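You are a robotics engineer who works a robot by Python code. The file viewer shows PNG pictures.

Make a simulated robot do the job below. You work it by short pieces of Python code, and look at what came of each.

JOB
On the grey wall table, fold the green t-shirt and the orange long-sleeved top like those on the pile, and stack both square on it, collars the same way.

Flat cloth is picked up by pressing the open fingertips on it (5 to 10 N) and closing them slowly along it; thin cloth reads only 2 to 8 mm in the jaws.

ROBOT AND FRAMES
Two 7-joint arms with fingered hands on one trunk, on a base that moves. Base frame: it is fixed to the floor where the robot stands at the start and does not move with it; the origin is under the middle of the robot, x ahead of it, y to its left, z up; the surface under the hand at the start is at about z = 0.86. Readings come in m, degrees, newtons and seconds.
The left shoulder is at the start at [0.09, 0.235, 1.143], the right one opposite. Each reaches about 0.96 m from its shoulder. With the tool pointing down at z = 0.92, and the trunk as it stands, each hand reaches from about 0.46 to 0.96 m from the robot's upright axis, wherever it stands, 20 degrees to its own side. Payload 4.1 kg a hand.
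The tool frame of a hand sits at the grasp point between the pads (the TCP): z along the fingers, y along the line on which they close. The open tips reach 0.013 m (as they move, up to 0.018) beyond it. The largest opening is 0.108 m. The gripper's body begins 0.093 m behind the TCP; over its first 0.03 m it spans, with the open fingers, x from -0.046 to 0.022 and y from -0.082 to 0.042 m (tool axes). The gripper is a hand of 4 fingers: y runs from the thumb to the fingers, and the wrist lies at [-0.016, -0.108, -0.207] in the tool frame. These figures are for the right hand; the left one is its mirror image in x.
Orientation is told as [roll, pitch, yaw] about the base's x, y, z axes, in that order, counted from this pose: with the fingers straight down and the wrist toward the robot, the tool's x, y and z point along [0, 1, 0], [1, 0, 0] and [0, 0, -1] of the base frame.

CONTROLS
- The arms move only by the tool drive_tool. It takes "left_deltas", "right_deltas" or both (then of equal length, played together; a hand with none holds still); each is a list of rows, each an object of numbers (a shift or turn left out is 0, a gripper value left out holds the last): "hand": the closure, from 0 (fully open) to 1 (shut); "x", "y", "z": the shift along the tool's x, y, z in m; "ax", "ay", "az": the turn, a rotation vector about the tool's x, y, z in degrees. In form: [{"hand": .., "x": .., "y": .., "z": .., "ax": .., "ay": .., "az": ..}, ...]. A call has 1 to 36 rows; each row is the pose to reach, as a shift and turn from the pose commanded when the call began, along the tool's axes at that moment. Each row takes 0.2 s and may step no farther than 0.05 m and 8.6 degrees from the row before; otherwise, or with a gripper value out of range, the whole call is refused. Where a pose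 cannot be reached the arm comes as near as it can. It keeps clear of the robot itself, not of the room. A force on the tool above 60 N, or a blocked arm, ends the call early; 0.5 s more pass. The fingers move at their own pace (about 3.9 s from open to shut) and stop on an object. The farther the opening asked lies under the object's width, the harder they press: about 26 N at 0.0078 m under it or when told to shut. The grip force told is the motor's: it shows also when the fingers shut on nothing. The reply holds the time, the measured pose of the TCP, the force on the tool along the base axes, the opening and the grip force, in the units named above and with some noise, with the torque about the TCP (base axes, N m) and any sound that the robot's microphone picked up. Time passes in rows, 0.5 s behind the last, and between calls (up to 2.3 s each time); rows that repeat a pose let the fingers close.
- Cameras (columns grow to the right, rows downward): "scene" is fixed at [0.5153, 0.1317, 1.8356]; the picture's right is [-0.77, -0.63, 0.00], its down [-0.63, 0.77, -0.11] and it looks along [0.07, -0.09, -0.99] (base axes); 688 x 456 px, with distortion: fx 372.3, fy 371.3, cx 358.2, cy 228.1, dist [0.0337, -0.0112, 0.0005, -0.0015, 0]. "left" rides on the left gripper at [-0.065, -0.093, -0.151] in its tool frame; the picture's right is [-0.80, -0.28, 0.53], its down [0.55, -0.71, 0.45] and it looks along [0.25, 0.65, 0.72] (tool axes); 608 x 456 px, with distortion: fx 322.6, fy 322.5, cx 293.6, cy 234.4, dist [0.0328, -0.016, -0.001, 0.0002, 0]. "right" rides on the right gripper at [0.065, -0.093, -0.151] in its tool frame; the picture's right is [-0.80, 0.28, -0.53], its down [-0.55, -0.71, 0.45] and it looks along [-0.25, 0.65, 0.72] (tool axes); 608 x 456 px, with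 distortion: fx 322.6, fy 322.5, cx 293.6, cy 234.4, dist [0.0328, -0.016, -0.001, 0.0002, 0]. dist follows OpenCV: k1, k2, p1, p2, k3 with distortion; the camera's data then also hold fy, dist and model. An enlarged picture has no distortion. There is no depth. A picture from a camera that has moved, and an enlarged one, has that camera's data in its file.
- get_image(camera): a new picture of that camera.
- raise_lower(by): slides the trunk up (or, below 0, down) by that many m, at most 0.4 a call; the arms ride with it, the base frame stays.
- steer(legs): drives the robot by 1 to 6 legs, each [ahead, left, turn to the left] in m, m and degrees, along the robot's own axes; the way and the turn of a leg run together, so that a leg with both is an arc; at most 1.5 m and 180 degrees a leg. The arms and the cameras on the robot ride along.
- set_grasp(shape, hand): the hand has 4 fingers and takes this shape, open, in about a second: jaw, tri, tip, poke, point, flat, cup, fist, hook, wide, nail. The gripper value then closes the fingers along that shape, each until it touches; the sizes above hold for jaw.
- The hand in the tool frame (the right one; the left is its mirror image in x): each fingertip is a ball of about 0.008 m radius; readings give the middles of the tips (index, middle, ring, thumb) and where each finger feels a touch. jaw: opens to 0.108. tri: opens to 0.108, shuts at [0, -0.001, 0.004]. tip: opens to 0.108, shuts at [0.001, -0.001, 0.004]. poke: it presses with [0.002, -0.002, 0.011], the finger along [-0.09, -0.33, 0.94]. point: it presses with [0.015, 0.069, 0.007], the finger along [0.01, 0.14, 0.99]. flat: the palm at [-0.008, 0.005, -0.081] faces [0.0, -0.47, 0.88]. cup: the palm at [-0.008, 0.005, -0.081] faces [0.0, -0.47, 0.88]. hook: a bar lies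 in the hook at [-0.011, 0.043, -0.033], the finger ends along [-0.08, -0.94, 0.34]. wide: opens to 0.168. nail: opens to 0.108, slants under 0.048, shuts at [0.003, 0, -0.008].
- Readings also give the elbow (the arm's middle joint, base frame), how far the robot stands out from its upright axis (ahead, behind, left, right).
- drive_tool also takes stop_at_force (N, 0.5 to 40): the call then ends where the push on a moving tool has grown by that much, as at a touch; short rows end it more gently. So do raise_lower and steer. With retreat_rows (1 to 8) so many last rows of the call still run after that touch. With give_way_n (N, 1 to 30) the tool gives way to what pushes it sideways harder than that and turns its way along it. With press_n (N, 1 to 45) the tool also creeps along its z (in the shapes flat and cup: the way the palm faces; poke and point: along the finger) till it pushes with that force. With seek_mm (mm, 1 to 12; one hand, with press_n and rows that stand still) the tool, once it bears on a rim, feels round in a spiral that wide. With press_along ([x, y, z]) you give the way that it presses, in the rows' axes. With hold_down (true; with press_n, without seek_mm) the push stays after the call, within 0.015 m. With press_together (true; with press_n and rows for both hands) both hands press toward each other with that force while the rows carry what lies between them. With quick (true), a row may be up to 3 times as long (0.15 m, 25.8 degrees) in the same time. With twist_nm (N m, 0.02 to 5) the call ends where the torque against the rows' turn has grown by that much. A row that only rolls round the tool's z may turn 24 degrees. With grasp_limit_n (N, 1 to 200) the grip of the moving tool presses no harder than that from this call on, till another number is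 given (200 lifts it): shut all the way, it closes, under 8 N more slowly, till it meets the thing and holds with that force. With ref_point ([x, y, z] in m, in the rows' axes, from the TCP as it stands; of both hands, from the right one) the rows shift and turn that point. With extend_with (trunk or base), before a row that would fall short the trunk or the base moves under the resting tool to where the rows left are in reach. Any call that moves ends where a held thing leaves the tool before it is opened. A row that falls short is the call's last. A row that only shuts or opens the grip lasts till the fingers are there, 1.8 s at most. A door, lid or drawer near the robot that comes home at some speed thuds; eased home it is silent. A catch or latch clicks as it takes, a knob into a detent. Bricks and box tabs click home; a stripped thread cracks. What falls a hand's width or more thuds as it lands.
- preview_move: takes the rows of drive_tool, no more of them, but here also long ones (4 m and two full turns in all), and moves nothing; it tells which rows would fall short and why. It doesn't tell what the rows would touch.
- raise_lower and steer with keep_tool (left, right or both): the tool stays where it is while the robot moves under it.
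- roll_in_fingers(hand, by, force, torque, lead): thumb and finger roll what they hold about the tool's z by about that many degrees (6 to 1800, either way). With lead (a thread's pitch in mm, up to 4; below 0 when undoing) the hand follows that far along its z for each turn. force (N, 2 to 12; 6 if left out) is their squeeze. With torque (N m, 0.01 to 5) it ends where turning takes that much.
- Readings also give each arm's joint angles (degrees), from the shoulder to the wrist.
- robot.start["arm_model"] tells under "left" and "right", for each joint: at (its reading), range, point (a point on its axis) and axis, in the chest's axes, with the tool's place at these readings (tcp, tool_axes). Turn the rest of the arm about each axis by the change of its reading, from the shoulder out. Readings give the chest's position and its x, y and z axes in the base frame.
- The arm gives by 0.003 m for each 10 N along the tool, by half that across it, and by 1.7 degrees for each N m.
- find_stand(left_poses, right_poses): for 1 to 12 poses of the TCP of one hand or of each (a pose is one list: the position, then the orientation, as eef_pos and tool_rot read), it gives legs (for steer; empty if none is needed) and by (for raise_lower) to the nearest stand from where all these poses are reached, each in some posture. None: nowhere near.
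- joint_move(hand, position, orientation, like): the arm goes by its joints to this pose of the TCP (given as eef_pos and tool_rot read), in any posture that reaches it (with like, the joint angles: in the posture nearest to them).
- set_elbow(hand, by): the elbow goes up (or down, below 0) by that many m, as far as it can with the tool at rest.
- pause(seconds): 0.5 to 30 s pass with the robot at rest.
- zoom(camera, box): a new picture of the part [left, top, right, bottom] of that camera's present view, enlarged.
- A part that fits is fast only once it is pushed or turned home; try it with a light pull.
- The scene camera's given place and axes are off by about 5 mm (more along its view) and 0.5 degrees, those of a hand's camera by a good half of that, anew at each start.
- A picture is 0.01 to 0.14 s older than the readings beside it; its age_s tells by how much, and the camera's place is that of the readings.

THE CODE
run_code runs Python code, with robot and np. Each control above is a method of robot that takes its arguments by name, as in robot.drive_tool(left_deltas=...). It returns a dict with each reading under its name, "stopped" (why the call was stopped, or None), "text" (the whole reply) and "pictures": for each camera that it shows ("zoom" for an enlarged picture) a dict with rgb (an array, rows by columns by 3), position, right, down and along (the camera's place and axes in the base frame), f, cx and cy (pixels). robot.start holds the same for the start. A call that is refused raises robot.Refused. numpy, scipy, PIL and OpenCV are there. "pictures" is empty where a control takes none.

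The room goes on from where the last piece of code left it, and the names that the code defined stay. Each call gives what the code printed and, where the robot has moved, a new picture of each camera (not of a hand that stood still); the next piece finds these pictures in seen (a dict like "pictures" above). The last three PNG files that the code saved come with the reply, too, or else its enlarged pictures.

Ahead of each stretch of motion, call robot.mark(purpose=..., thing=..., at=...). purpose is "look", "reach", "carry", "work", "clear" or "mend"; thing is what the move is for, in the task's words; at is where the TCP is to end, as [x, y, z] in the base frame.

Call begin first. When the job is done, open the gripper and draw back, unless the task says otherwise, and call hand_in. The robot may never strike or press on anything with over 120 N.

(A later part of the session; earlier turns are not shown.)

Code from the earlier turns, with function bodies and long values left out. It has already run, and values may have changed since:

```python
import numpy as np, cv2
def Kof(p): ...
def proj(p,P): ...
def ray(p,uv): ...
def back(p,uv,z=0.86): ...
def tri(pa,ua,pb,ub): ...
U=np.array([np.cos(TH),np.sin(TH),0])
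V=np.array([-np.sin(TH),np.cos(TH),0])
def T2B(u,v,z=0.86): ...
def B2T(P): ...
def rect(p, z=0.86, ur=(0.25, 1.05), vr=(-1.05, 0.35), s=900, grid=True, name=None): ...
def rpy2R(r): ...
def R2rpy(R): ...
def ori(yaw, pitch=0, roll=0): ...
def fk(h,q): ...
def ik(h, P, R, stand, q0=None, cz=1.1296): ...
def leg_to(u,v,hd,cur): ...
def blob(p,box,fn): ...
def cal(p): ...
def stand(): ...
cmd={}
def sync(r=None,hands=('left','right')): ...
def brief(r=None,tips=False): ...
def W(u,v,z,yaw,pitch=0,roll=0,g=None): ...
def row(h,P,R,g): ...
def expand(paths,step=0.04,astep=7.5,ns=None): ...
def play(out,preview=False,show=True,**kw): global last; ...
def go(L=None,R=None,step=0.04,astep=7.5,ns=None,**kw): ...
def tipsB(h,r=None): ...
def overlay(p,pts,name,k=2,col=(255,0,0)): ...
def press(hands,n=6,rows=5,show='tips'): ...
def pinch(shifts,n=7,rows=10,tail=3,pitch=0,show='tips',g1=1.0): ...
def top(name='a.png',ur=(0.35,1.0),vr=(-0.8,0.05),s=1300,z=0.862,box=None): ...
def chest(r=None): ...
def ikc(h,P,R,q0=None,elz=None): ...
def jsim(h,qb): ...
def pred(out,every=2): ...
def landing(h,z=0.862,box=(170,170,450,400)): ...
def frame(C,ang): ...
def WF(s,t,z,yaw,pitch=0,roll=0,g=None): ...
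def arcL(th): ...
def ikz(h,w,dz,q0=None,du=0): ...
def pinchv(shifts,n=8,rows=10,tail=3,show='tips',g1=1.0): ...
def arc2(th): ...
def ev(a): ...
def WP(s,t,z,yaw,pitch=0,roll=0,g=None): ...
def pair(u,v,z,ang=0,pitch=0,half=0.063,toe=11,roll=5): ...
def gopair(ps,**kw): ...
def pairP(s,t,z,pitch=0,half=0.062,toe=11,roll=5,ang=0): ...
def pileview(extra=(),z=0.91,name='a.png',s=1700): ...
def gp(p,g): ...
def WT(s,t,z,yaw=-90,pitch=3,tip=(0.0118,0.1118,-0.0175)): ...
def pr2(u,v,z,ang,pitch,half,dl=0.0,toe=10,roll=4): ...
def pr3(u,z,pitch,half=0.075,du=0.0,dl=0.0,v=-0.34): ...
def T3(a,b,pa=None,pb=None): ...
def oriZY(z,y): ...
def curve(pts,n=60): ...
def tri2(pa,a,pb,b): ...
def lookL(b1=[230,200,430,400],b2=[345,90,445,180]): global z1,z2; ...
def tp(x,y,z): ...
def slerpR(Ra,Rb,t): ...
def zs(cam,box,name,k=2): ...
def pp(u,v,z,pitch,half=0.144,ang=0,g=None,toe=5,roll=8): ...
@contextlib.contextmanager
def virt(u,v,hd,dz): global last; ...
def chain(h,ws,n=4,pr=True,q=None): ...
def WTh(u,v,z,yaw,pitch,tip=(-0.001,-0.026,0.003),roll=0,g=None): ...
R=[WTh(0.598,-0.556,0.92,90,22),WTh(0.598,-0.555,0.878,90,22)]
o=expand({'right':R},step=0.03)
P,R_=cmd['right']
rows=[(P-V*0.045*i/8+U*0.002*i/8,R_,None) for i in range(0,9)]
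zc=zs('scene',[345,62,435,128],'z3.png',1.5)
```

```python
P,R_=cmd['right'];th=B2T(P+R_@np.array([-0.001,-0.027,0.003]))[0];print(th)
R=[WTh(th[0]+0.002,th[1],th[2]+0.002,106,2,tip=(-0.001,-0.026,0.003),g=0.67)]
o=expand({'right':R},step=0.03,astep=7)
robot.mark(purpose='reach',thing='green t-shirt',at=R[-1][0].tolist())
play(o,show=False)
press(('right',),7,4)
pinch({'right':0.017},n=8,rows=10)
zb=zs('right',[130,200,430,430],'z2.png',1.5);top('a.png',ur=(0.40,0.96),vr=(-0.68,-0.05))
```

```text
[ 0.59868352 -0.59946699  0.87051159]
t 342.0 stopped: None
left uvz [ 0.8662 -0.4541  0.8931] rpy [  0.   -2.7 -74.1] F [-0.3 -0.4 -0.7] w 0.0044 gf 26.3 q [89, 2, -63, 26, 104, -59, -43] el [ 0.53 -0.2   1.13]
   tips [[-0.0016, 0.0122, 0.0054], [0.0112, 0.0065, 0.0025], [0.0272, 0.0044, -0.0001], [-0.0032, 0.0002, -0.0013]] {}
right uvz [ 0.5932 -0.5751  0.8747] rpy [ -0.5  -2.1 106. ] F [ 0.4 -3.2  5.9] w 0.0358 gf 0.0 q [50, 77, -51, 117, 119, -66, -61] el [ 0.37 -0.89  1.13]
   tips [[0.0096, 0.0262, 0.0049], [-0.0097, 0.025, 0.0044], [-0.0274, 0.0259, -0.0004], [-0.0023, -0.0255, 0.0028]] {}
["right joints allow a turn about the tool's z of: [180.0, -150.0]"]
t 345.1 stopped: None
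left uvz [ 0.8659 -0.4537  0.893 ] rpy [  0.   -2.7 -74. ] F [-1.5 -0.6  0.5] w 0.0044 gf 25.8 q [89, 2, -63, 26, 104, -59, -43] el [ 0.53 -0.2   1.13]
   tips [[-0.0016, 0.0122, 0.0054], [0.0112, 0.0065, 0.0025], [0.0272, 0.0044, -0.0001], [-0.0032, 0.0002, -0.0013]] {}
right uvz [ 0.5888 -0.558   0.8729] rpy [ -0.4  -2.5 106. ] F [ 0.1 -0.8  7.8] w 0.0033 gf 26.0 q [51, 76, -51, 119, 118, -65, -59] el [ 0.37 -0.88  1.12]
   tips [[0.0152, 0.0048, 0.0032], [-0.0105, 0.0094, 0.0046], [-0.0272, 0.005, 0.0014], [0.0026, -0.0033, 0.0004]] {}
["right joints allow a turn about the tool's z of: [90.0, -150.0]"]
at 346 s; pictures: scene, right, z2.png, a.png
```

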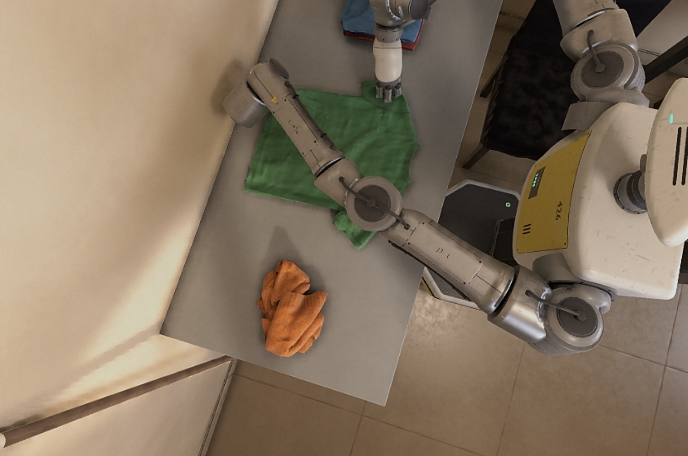

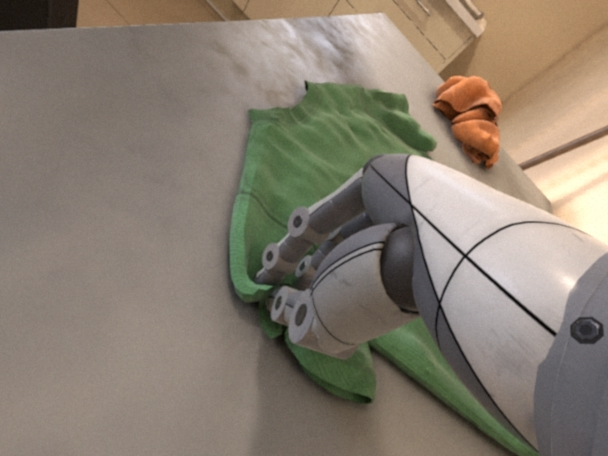

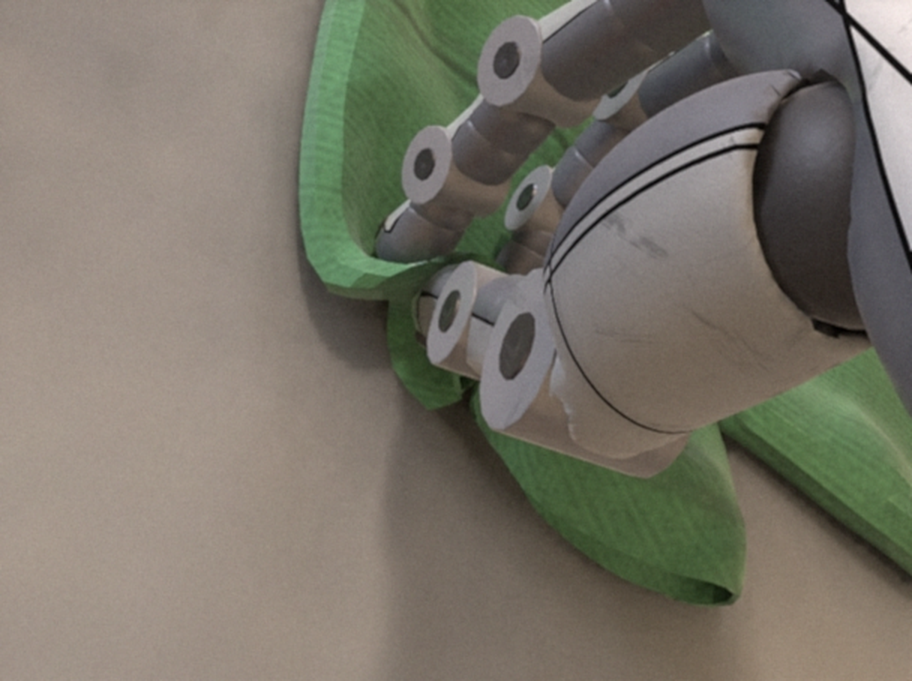

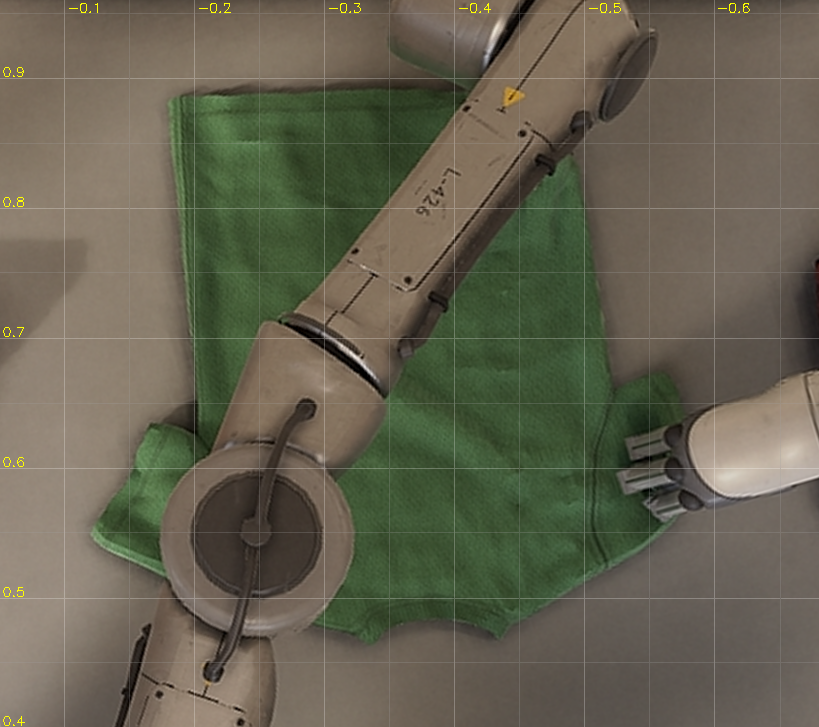

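```python
F,Fi=frame((0.468,-0.383),6.0)
print(Fi(B2T(cmd['left'][0])[0]),Fi(B2T(cmd['right'][0])[0]))
L=[WF(0.390,-0.110,0.902,-74,2),WF(0.391,-0.104,0.915,-75,2),WF(0.392,-0.092,0.928,-77,1),WF(0.393,-0.075,0.932,-79,0),WF(0.393,-0.058,0.927,-81,-2),WF(0.393,-0.045,0.917,-83,-4)]
R=[WF(0.102,-0.190,0.900,104,0),WF(0.102,-0.172,0.945,102,-3),WF(0.102,-0.130,0.982,99,-6),WF(0.102,-0.075,0.990,96,-10),WF(0.102,-0.025,0.972,92,-15),WF(0.102,0.010,0.940,89,-20)]
o=expand({'left':L,'right':R},step=0.03);pred(o,4)
robot.mark(purpose='work',thing='green t-shirt',at=R[-1][0].tolist())
play(o)
za=zs('left',[250,80,608,370],'z1.png',1.7);zb=zs('right',[60,150,460,456],'z2.png',1.7)
top('a.png',ur=(0.40,0.96),vr=(-0.62,-0.05))
```

```text
(np.float64(0.3876794183565999), np.float64(-0.11312349886278922)) (np.float64(0.10184766711520277), np.float64(-0.1866438785215065))
left 0 [ 0.867 -0.452  0.902] [ 89.  -2. -49.  21.  91. -63. -45.] 0.002 [ 0.52 -0.22  1.13]
left 4 [ 0.867 -0.434  0.928] [ 91.   0. -47.  21.  91. -68. -48.] 0.002 [ 0.53 -0.21  1.15]
left 8 [ 0.865 -0.4    0.927] [ 90.   2. -47.  21.  91. -73. -53.] 0.002 [ 0.53 -0.2   1.15]
left 10 [ 0.864 -0.387  0.917] [ 90.   3. -48.  21.  91. -74. -55.] 0.002 [ 0.53 -0.19  1.15]
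right 0 [ 0.589 -0.561  0.9  ] [ 54.  77. -51. 120. 117. -67. -54.] 0.0 [ 0.37 -0.89  1.14]
right 4 [ 0.583 -0.502  0.982] [ 66.  73. -51. 127. 113. -70. -31.] 0.0 [ 0.41 -0.86  1.17]
right 8 [ 0.572 -0.397  0.972] [ 75.  57. -59. 130.  96. -74.  -2.] 0.0 [ 0.49 -0.78  1.16]
right 10 [ 0.568 -0.362  0.94 ] [ 77.  49. -65. 128.  89. -77.   7.] 0.0 [ 0.52 -0.73  1.15]
t 349.1 stopped: None
left uvz [ 0.8634 -0.3849  0.913 ] rpy [ -0.1   4.2 -82.5] F [ 0.6 -0.3  1. ] w 0.0044 gf 26.1 q [92, 1, -49, 15, 93, -74, -57] el [ 0.53 -0.21  1.16]
right uvz [ 0.5682 -0.3629  0.9356] rpy [ 0.1 20.1 88.9] F [-0.6 -0.5 -0.3] w 0.0 gf 25.9 q [77, 49, -66, 129, 88, -76, 8] el [ 0.52 -0.73  1.15]
["left joints allow a turn about the tool's z of: [0.0, 0.0]", "right joints allow a turn about the tool's z of: [100.0, -50.0]"]
at 349 s; pictures: scene, right, left, z1.png, z2.png, a.png
```

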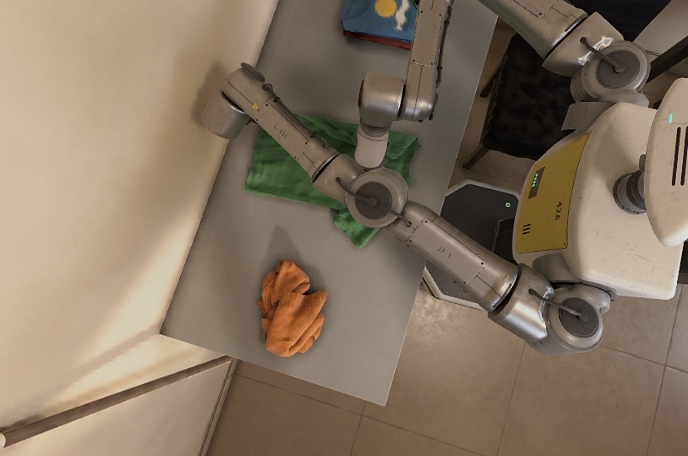

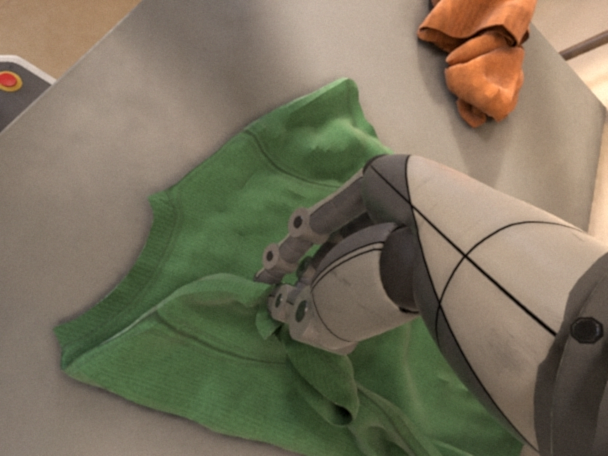

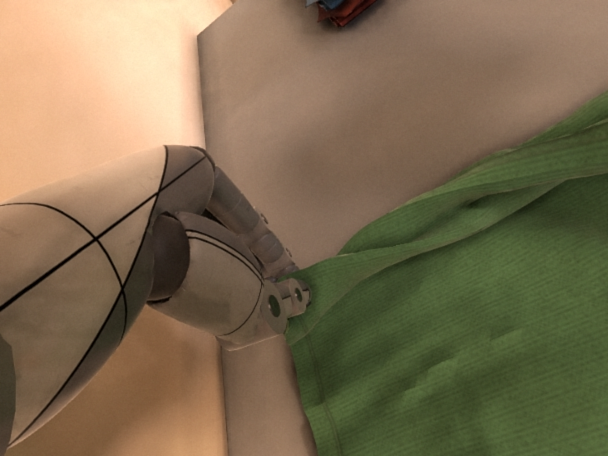

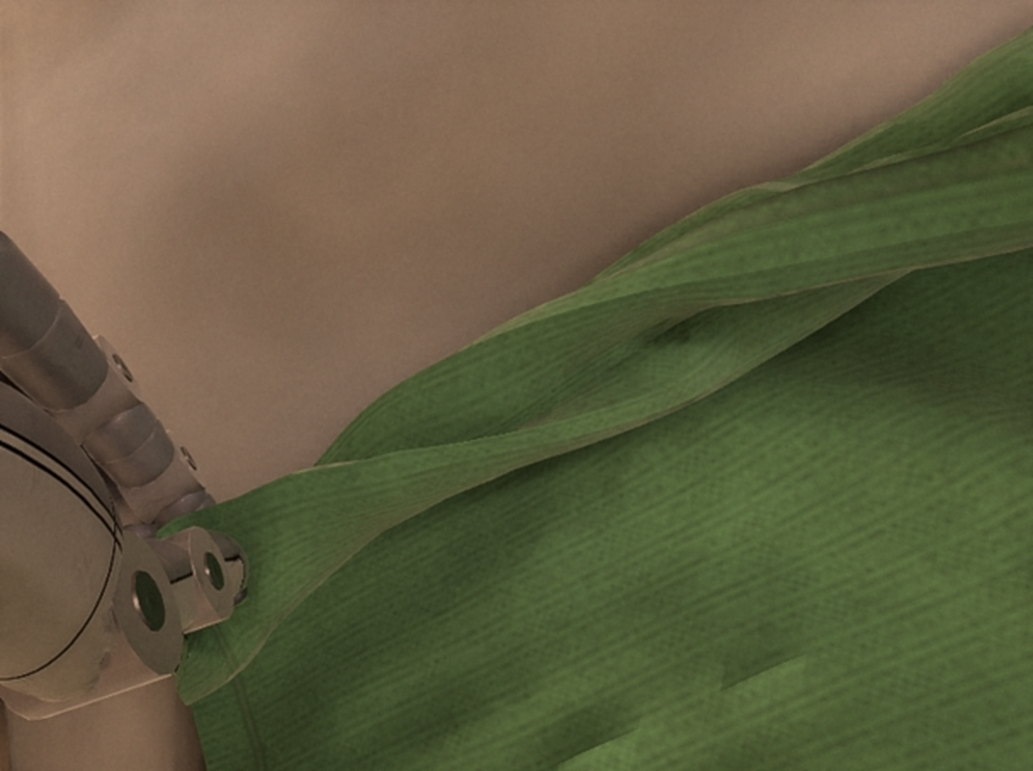

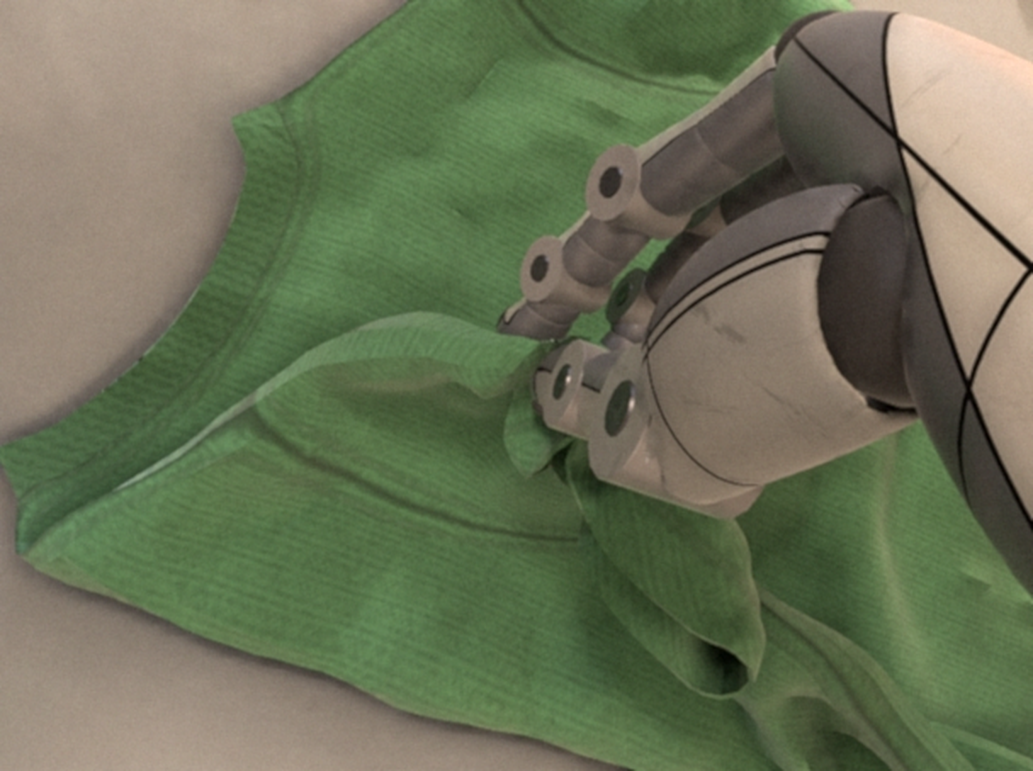

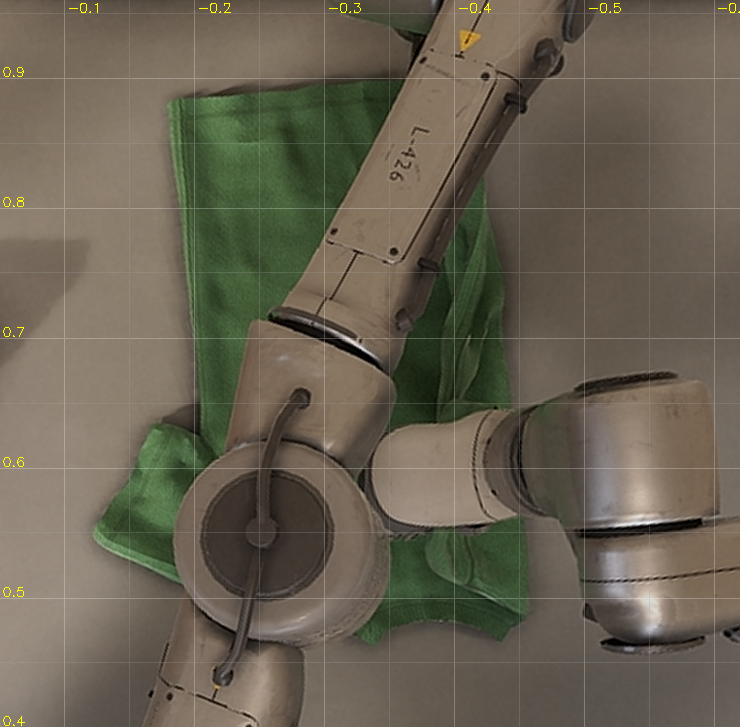

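```python
L=[WF(0.393,-0.030,0.912,-81,-3),WF(0.393,-0.016,0.898,-80,-2)]
R=[WF(0.100,0.035,0.928,88,-22),WF(0.099,0.052,0.905,86,-25)]
o=expand({'left':L,'right':R},step=0.012);pred(o,4)
robot.mark(purpose='work',thing='green t-shirt',at=R[-1][0].tolist())
play(o)
za=zs('left',[250,80,608,370],'z1.png',1.7);zb=zs('right',[60,150,460,456],'z2.png',1.7)
top('a.png',ur=(0.40,0.96),vr=(-0.62,-0.05))
```

```text
left 0 [ 0.863 -0.382  0.915] [ 90.   3. -47.  21.  91. -74. -55.] 0.0 [ 0.54 -0.19  1.15]
left 4 [ 0.861 -0.362  0.903] [  95.   -1. -108.    3.  157.  -72.  -66.] 0.0 [ 0.52 -0.23  1.14]
left 5 [ 0.861 -0.358  0.898] [  95.   -1. -113.    3.  163.  -72.  -67.] 0.001 [ 0.52 -0.22  1.14]
right 0 [ 0.567 -0.354  0.936] [ 78.  48. -67. 128.  88. -77.   8.] 0.0 [ 0.53 -0.72  1.15]
right 4 [ 0.562 -0.327  0.913] [ 78.  42. -70. 125.  84. -79.  14.] 0.0 [ 0.54 -0.68  1.14]
right 5 [ 0.561 -0.321  0.905] [ 79.  40. -71. 124.  83. -79.  15.] 0.0 [ 0.54 -0.68  1.13]
t 351.8 stopped: None
left uvz [ 0.8595 -0.3563  0.8942] rpy [  0.    2.4 -79.8] F [-1.1 -1.5 -0.3] w 0.0044 gf 26.3 q [80, 14, -50, 46, 88, -71, -41] el [ 0.54 -0.1   1.1 ]
right uvz [ 0.5607 -0.3209  0.9004] rpy [ 0.1 25.2 86.1] F [-0.5 -0.7  0.2] w 0.0 gf 26.2 q [78, 40, -72, 125, 82, -79, 16] el [ 0.54 -0.67  1.13]
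["left joints allow a turn about the tool's z of: [0.0, -100.0]", "right joints allow a turn about the tool's z of: [110.0, -50.0]"]
at 352 s; pictures: scene, right, left, z1.png, z2.png, a.png
```

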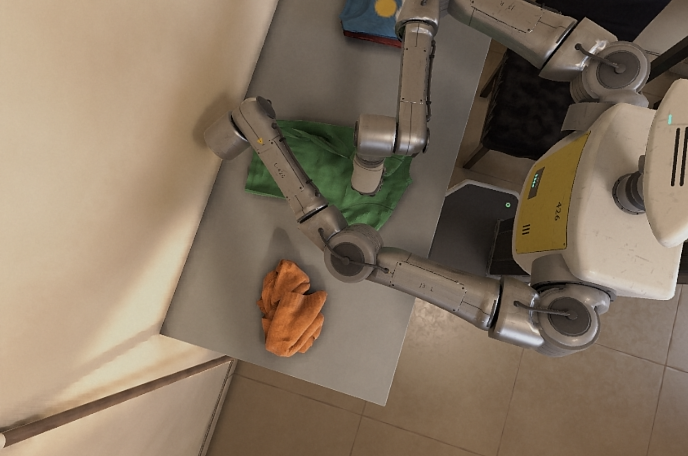

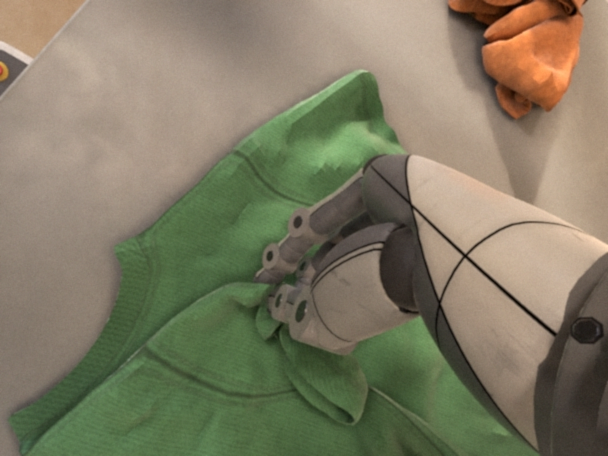

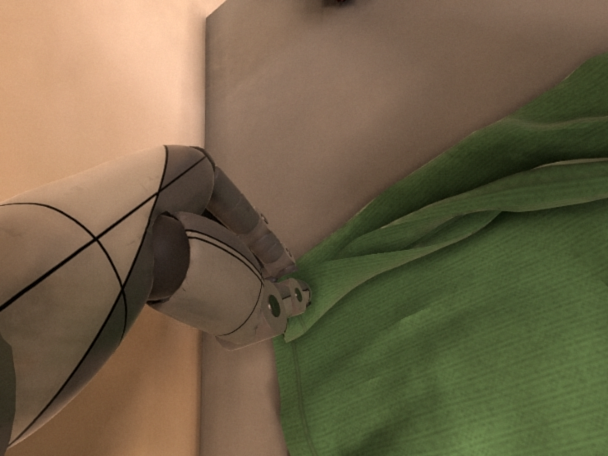

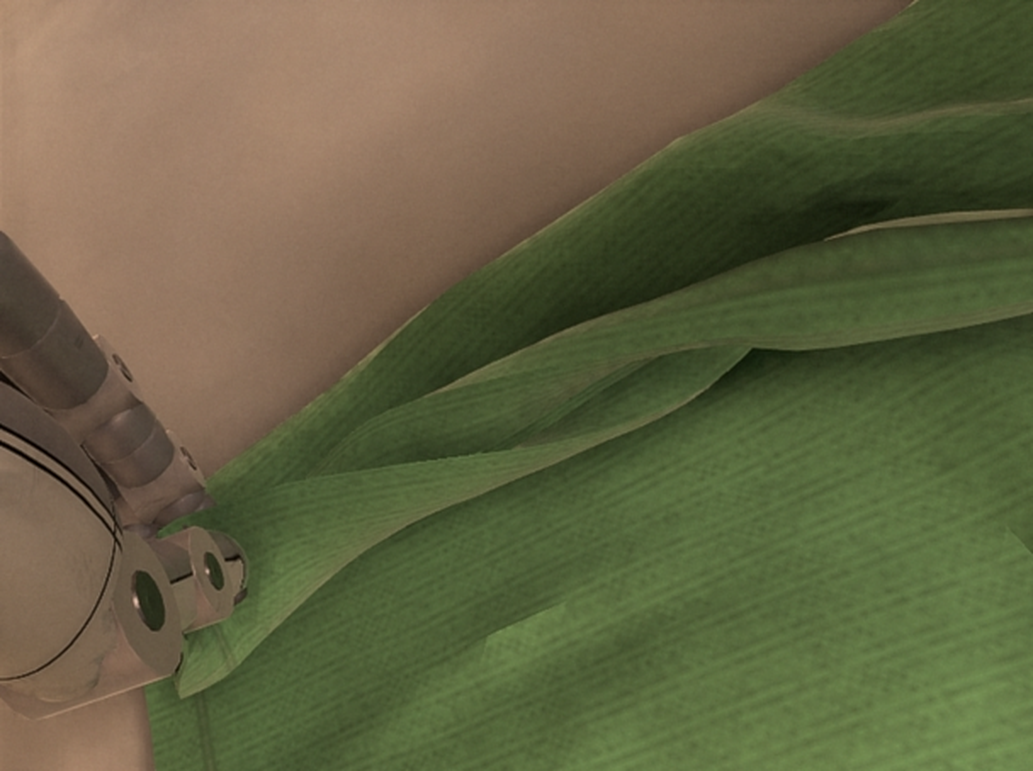

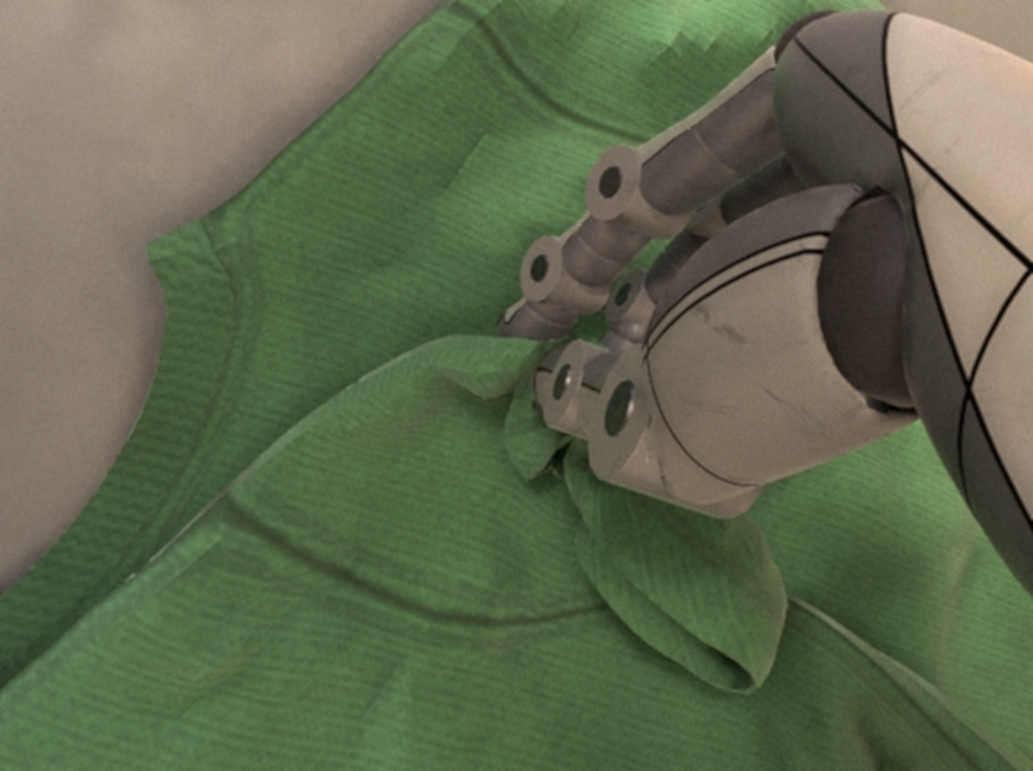

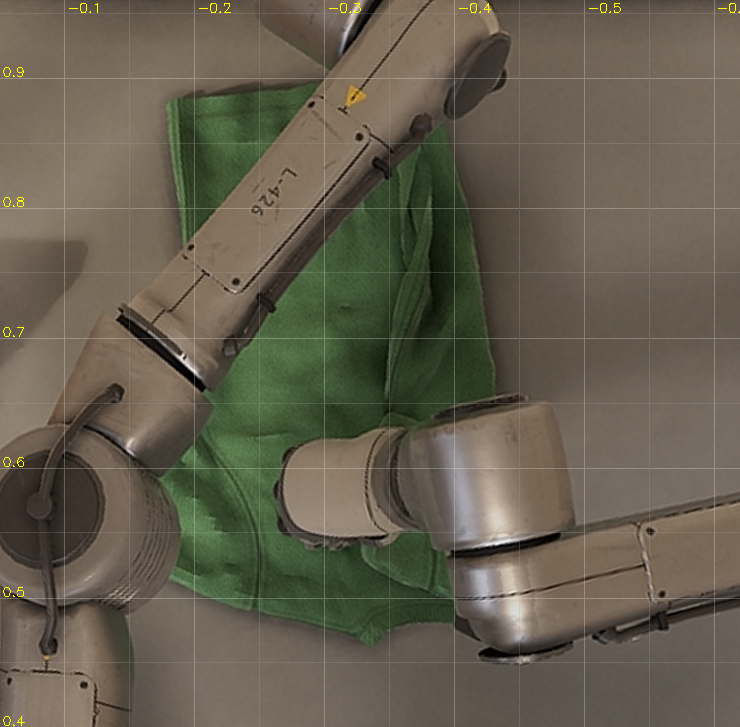

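```python
L=[WF(0.392,-0.035,0.918,-82,12),WF(0.391,-0.062,0.932,-84,26),WF(0.391,-0.070,0.930,-84,38),WF(0.391,-0.056,0.914,-84,40),WF(0.391,-0.044,0.898,-84,40)]
R=[WF(0.100,0.030,0.930,87,-25),WF(0.100,-0.005,0.955,88,-27),WF(0.100,-0.012,0.952,88,-30),WF(0.099,0.010,0.927,87,-32),WF(0.099,0.024,0.902,86,-32)]
o=expand({'left':L,'right':R},step=0.025);pred(o,3)
robot.mark(purpose='mend',thing='green t-shirt',at=L[-1][0].tolist())
play(o)
za=zs('left',[250,80,608,370],'z1.png',1.7);zb=zs('right',[60,150,460,456],'z2.png',1.7)
top('a.png',ur=(0.40,0.96),vr=(-0.62,-0.05))
```

```text
left 0 [ 0.861 -0.367  0.908] [ 79.  14. -46.  46.  91. -69. -45.] 0.0 [ 0.54 -0.1   1.09]
left 3 [ 0.863 -0.404  0.932] [ 74.  13. -34.  45. 101. -65. -59.] 0.0 [ 0.54 -0.09  1.07]
left 6 [ 0.863 -0.405  0.922] [ 69.  11. -25.  42. 107. -64. -70.] 0.0 [ 0.53 -0.09  1.03]
left 9 [ 0.861 -0.386  0.898] [ 67.  12. -24.  41. 108. -65. -74.] 0.0 [ 0.53 -0.08  1.02]
right 0 [ 0.563 -0.332  0.918] [ 79.  42. -70. 125.  85. -80.  14.] 0.0 [ 0.54 -0.69  1.14]
right 3 [ 0.568 -0.378  0.955] [ 81.  49. -67. 127.  92. -82.   9.] 0.0 [ 0.53 -0.72  1.17]
right 6 [ 0.567 -0.374  0.94 ] [ 82.  46. -70. 126.  91. -85.  11.] 0.0 [ 0.53 -0.7   1.17]
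right 9 [ 0.564 -0.349  0.902] [ 80.  40. -73. 123.  85. -84.  14.] 0.0 [ 0.54 -0.67  1.14]
t 355.1 stopped: None
left uvz [ 0.8607 -0.3837  0.8941] rpy [  0.2 -39.7 -83.7] F [-0.4 -0.6  1.8] w 0.0038 gf 26.6 q [65, 13, -25, 46, 108, -64, -71] el [ 0.52 -0.07  1.01]
right uvz [ 0.5642 -0.3488  0.8978] rpy [-0.1 32.3 86.1] F [-0.3  0.1  0.1] w 0.0 gf 26.0 q [80, 40, -74, 124, 85, -83, 15] el [ 0.54 -0.67  1.15]
["left joints allow a turn about the tool's z of: [0.0, -30.0]", "right joints allow a turn about the tool's z of: [130.0, -100.0]"]
at 355 s; pictures: scene, right, left, z1.png, z2.png, a.png
```

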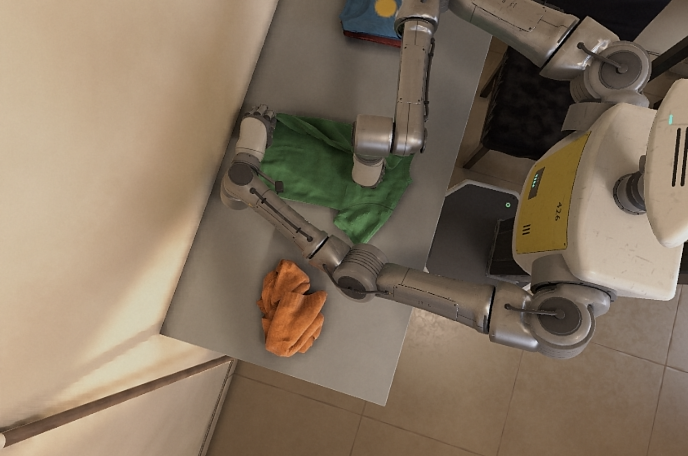

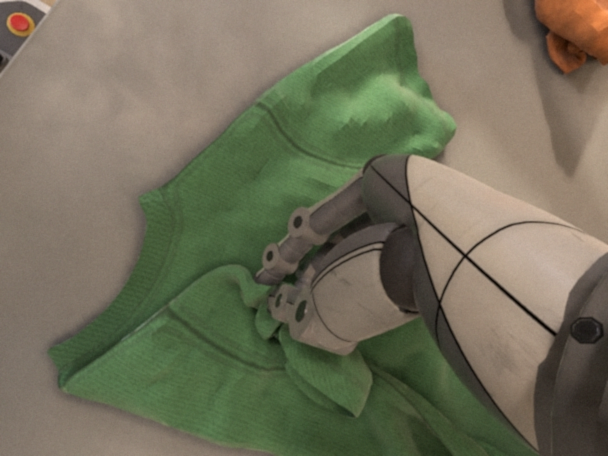

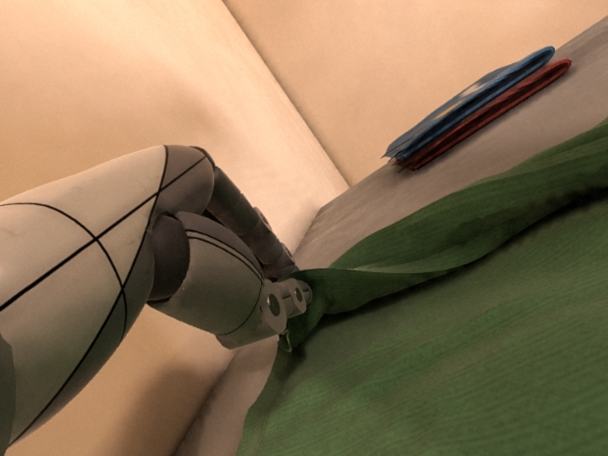

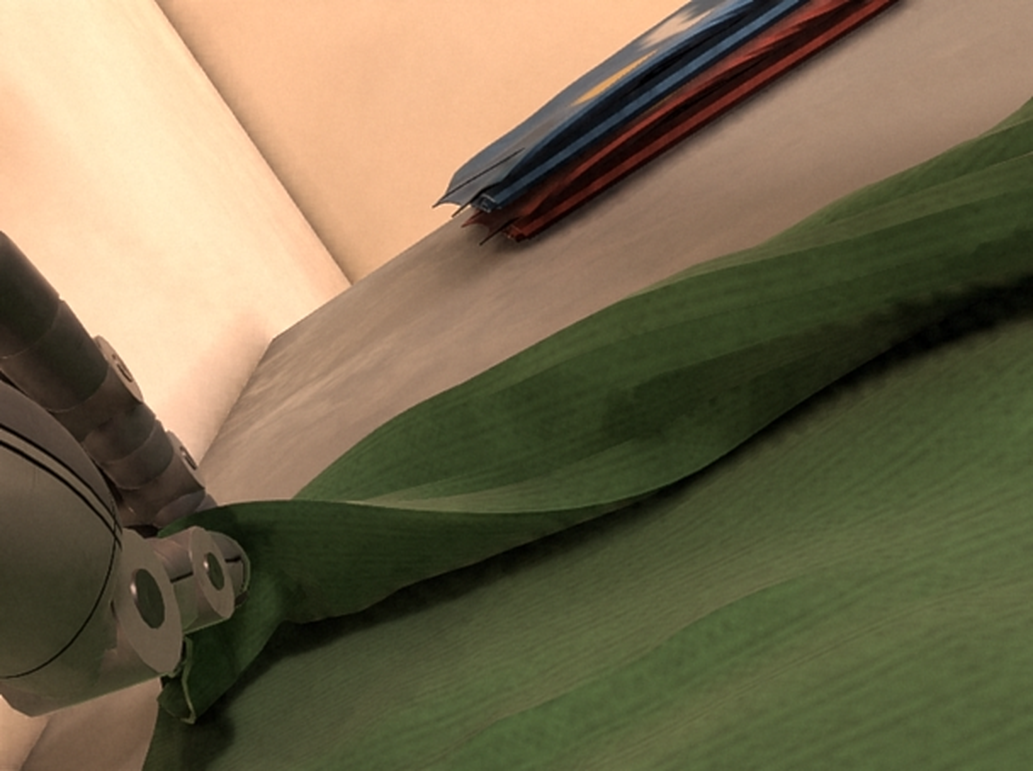

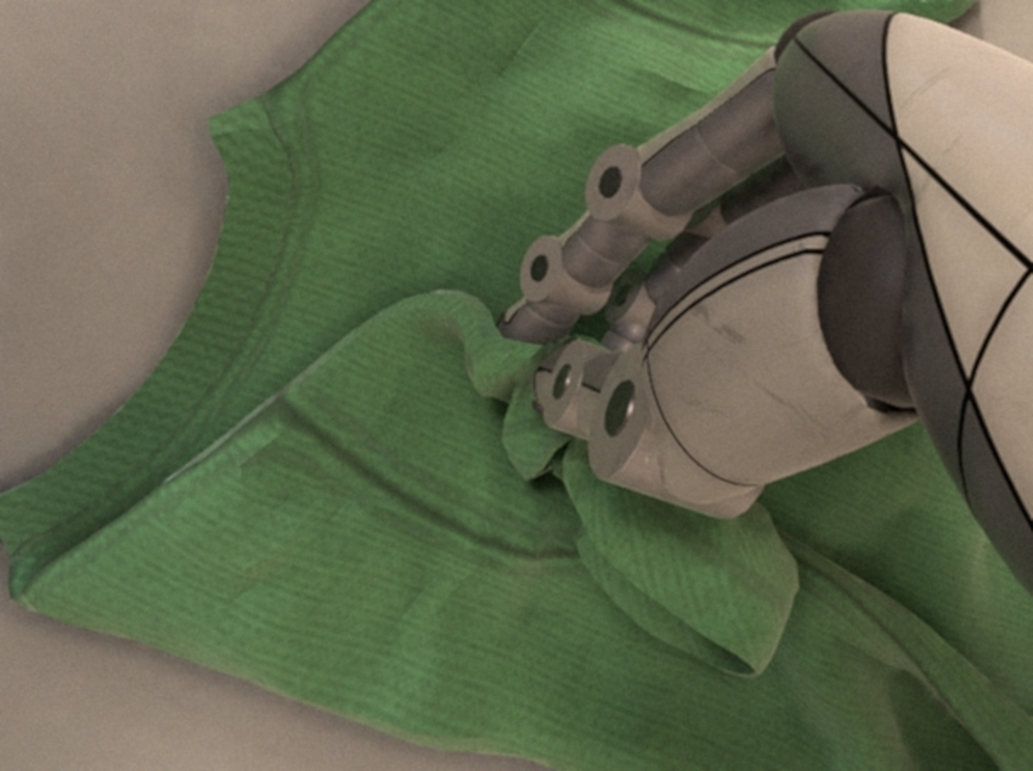

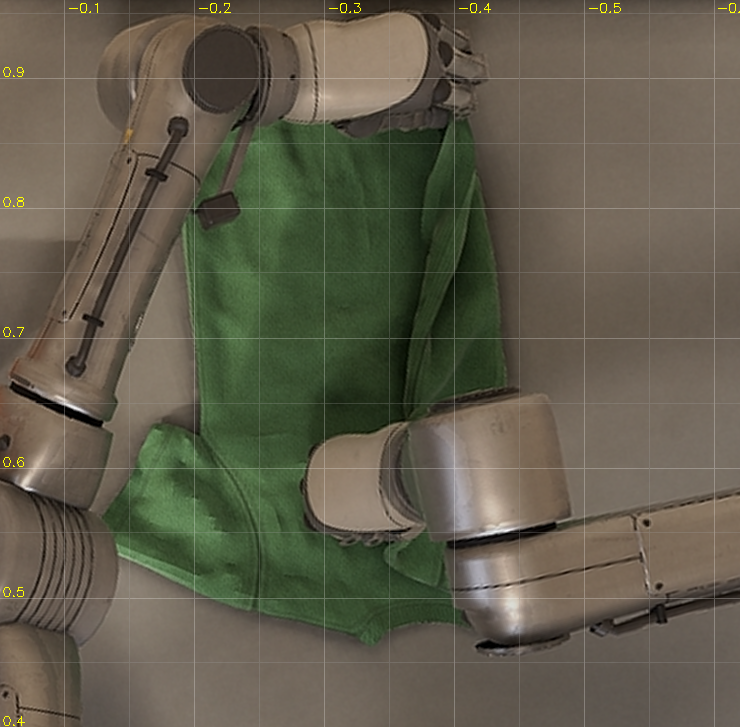

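```python
zc=zs('scene',[255,95,365,175],'z3.png',2)
print(za['rgb'].shape,zc['rgb'].shape)
```

```text
(454, 608, 3) (452, 688, 3)
at 355 s; pictures: z3.png
```

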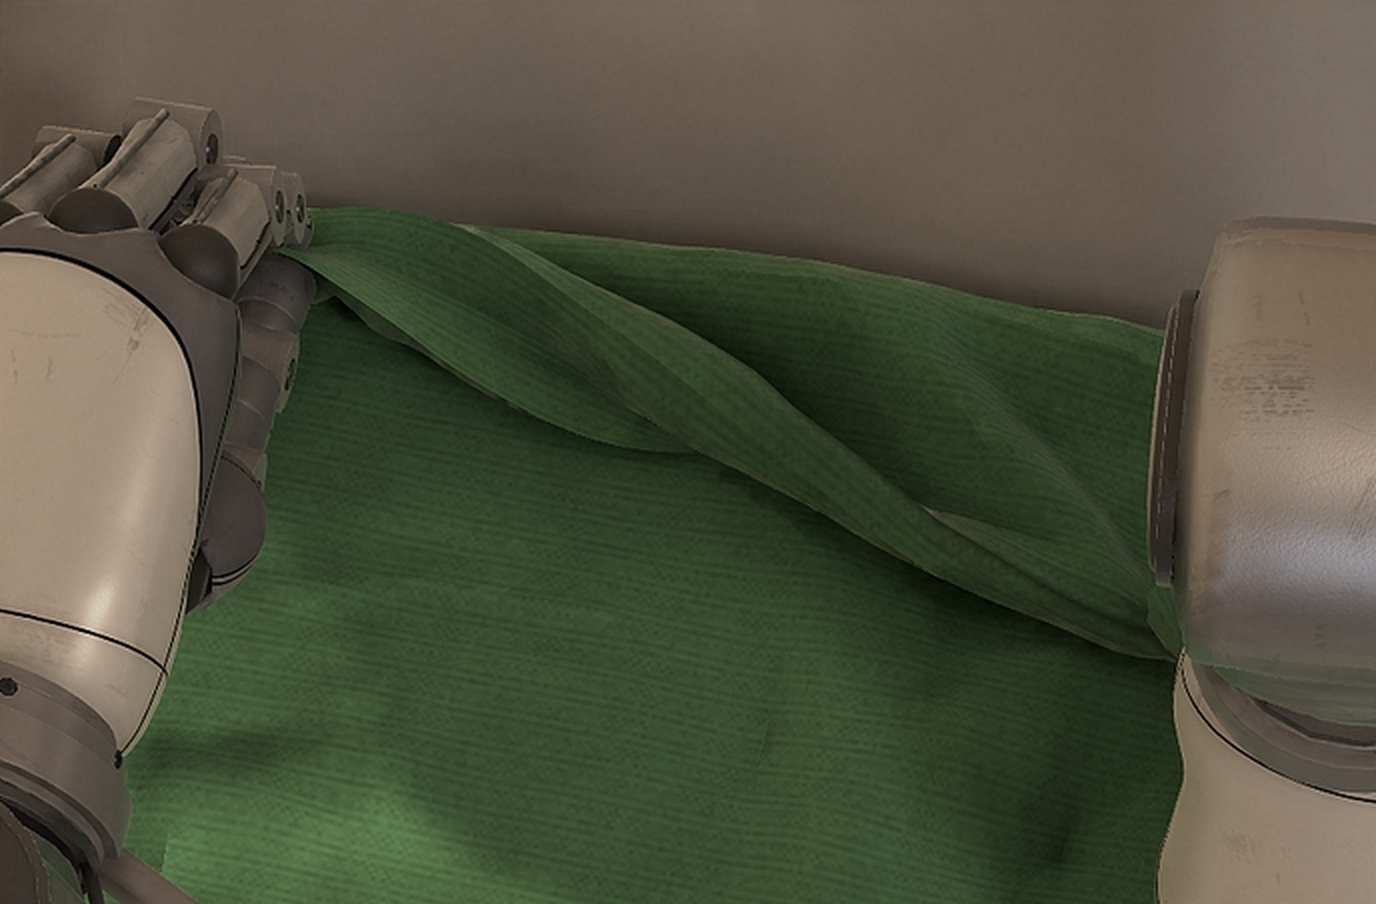

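```python
C=curve(np.array([(320,208),(400,208),(470,228),(600,295),(750,368),(930,510),(1170,650)])/2,300)
for a in [(300,497),(410,410),(520,350),(610,305),(690,265)]:
    res=[tri2(za,np.array(a)/1.7,cal(zc),b) for b in C];i=int(np.argmin([r[1] for r in res]));Pq=B2T(res[i][0])[0]
    print(a,(C[i]*2).round(0),Pq.round(3),np.round(Fi(Pq),3),round(res[i][1],4))
```

```text
(300, 497) [388. 208.] [ 0.839 -0.402  0.896] [ 0.367 -0.058] 0.0003
(410, 410) [511. 249.] [ 0.807 -0.399  0.901] [ 0.335 -0.051] 0.0003
(520, 350) [606. 298.] [ 0.782 -0.394  0.901] [ 0.311 -0.044] 0.0002
(610, 305) [673. 331.] [ 0.765 -0.391  0.901] [ 0.294 -0.039] 0.0003
(690, 265) [729. 358.] [ 0.751 -0.389  0.9  ] [ 0.281 -0.036] 0.0002
at 355 s; pictures: none, as the robot has not moved
```

```python
Lh=(cmd['left'][0],cmd['left'][1],None)
R=[WF(0.099,0.030,0.900,86,-30,0,0.88),WF(0.100,0.042,0.899,86,-26,0,0.76),WF(0.102,0.060,0.899,86,-20,0,0.70),WF(0.106,0.074,0.912,87,-14,0,0.70),WF(0.13,0.06,0.95,90,-5,0,0.72),
   WF(0.22,-0.04,0.965,94,12,0,0.85),WF(0.30,-0.105,0.93,96,22,0,0.95),WF(0.305,-0.108,0.894,96,24,0,0.97)]
o=expand({'right':R},step=0.04);pred(o,4)
robot.mark(purpose='clear',thing='green t-shirt',at=R[-1][0].tolist())
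play(o,show=False)
R=[WF(0.305,-0.06,0.894,96,24,0,0.97),WF(0.305,-0.002,0.892,96,24,0,0.97)]
o=expand({'right':R},step=0.015)
robot.mark(purpose='work',thing='green t-shirt',at=R[-1][0].tolist())
play(o)
za=zs('left',[250,80,608,370],'z1.png',1.7);zb=zs('right',[60,150,460,456],'z2.png',1.7)
top('a.png',ur=(0.40,0.96),vr=(-0.62,-0.05))
```

```text
right 0 [ 0.563 -0.343  0.9  ] [ 80.  41. -74. 124.  85. -82.  14.] 0.0 [ 0.54 -0.68  1.14]
right 4 [ 0.578 -0.304  0.931] [ 74.  45. -65. 125.  83. -68.   7.] 0.0 [ 0.53 -0.71  1.12]
right 8 [ 0.666 -0.377  0.961] [ 63.  53. -47. 111. 104. -64. -27.] 0.0 [ 0.48 -0.78  1.09]
right 12 [ 0.777 -0.456  0.93 ] [ 58.  45. -35.  76. 118. -78. -62.] 0.0 [ 0.49 -0.75  1.05]
right 13 [ 0.783 -0.459  0.894] [ 56.  43. -34.  71. 118. -78. -67.] 0.0 [ 0.49 -0.74  1.03]
t 361.5 stopped: None
left uvz [ 0.8607 -0.3841  0.894 ] rpy [  0.2 -39.6 -83.7] F [-2.3  0.8  0.1] w 0.0038 gf 25.8 q [65, 13, -25, 46, 108, -64, -71] el [ 0.52 -0.07  1.01]
right uvz [ 0.7721 -0.3532  0.8876] rpy [  0.3 -23.6  95.7] F [ 2.6 -1.8  0.2] w 0.0026 gf 0.0 q [60, 40, -45, 78, 118, -65, -60] el [ 0.51 -0.71  1.04]
["right joints allow a turn about the tool's z of: [40.0, -120.0]"]
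at 362 s; pictures: scene, right, z1.png, z2.png, a.png
```

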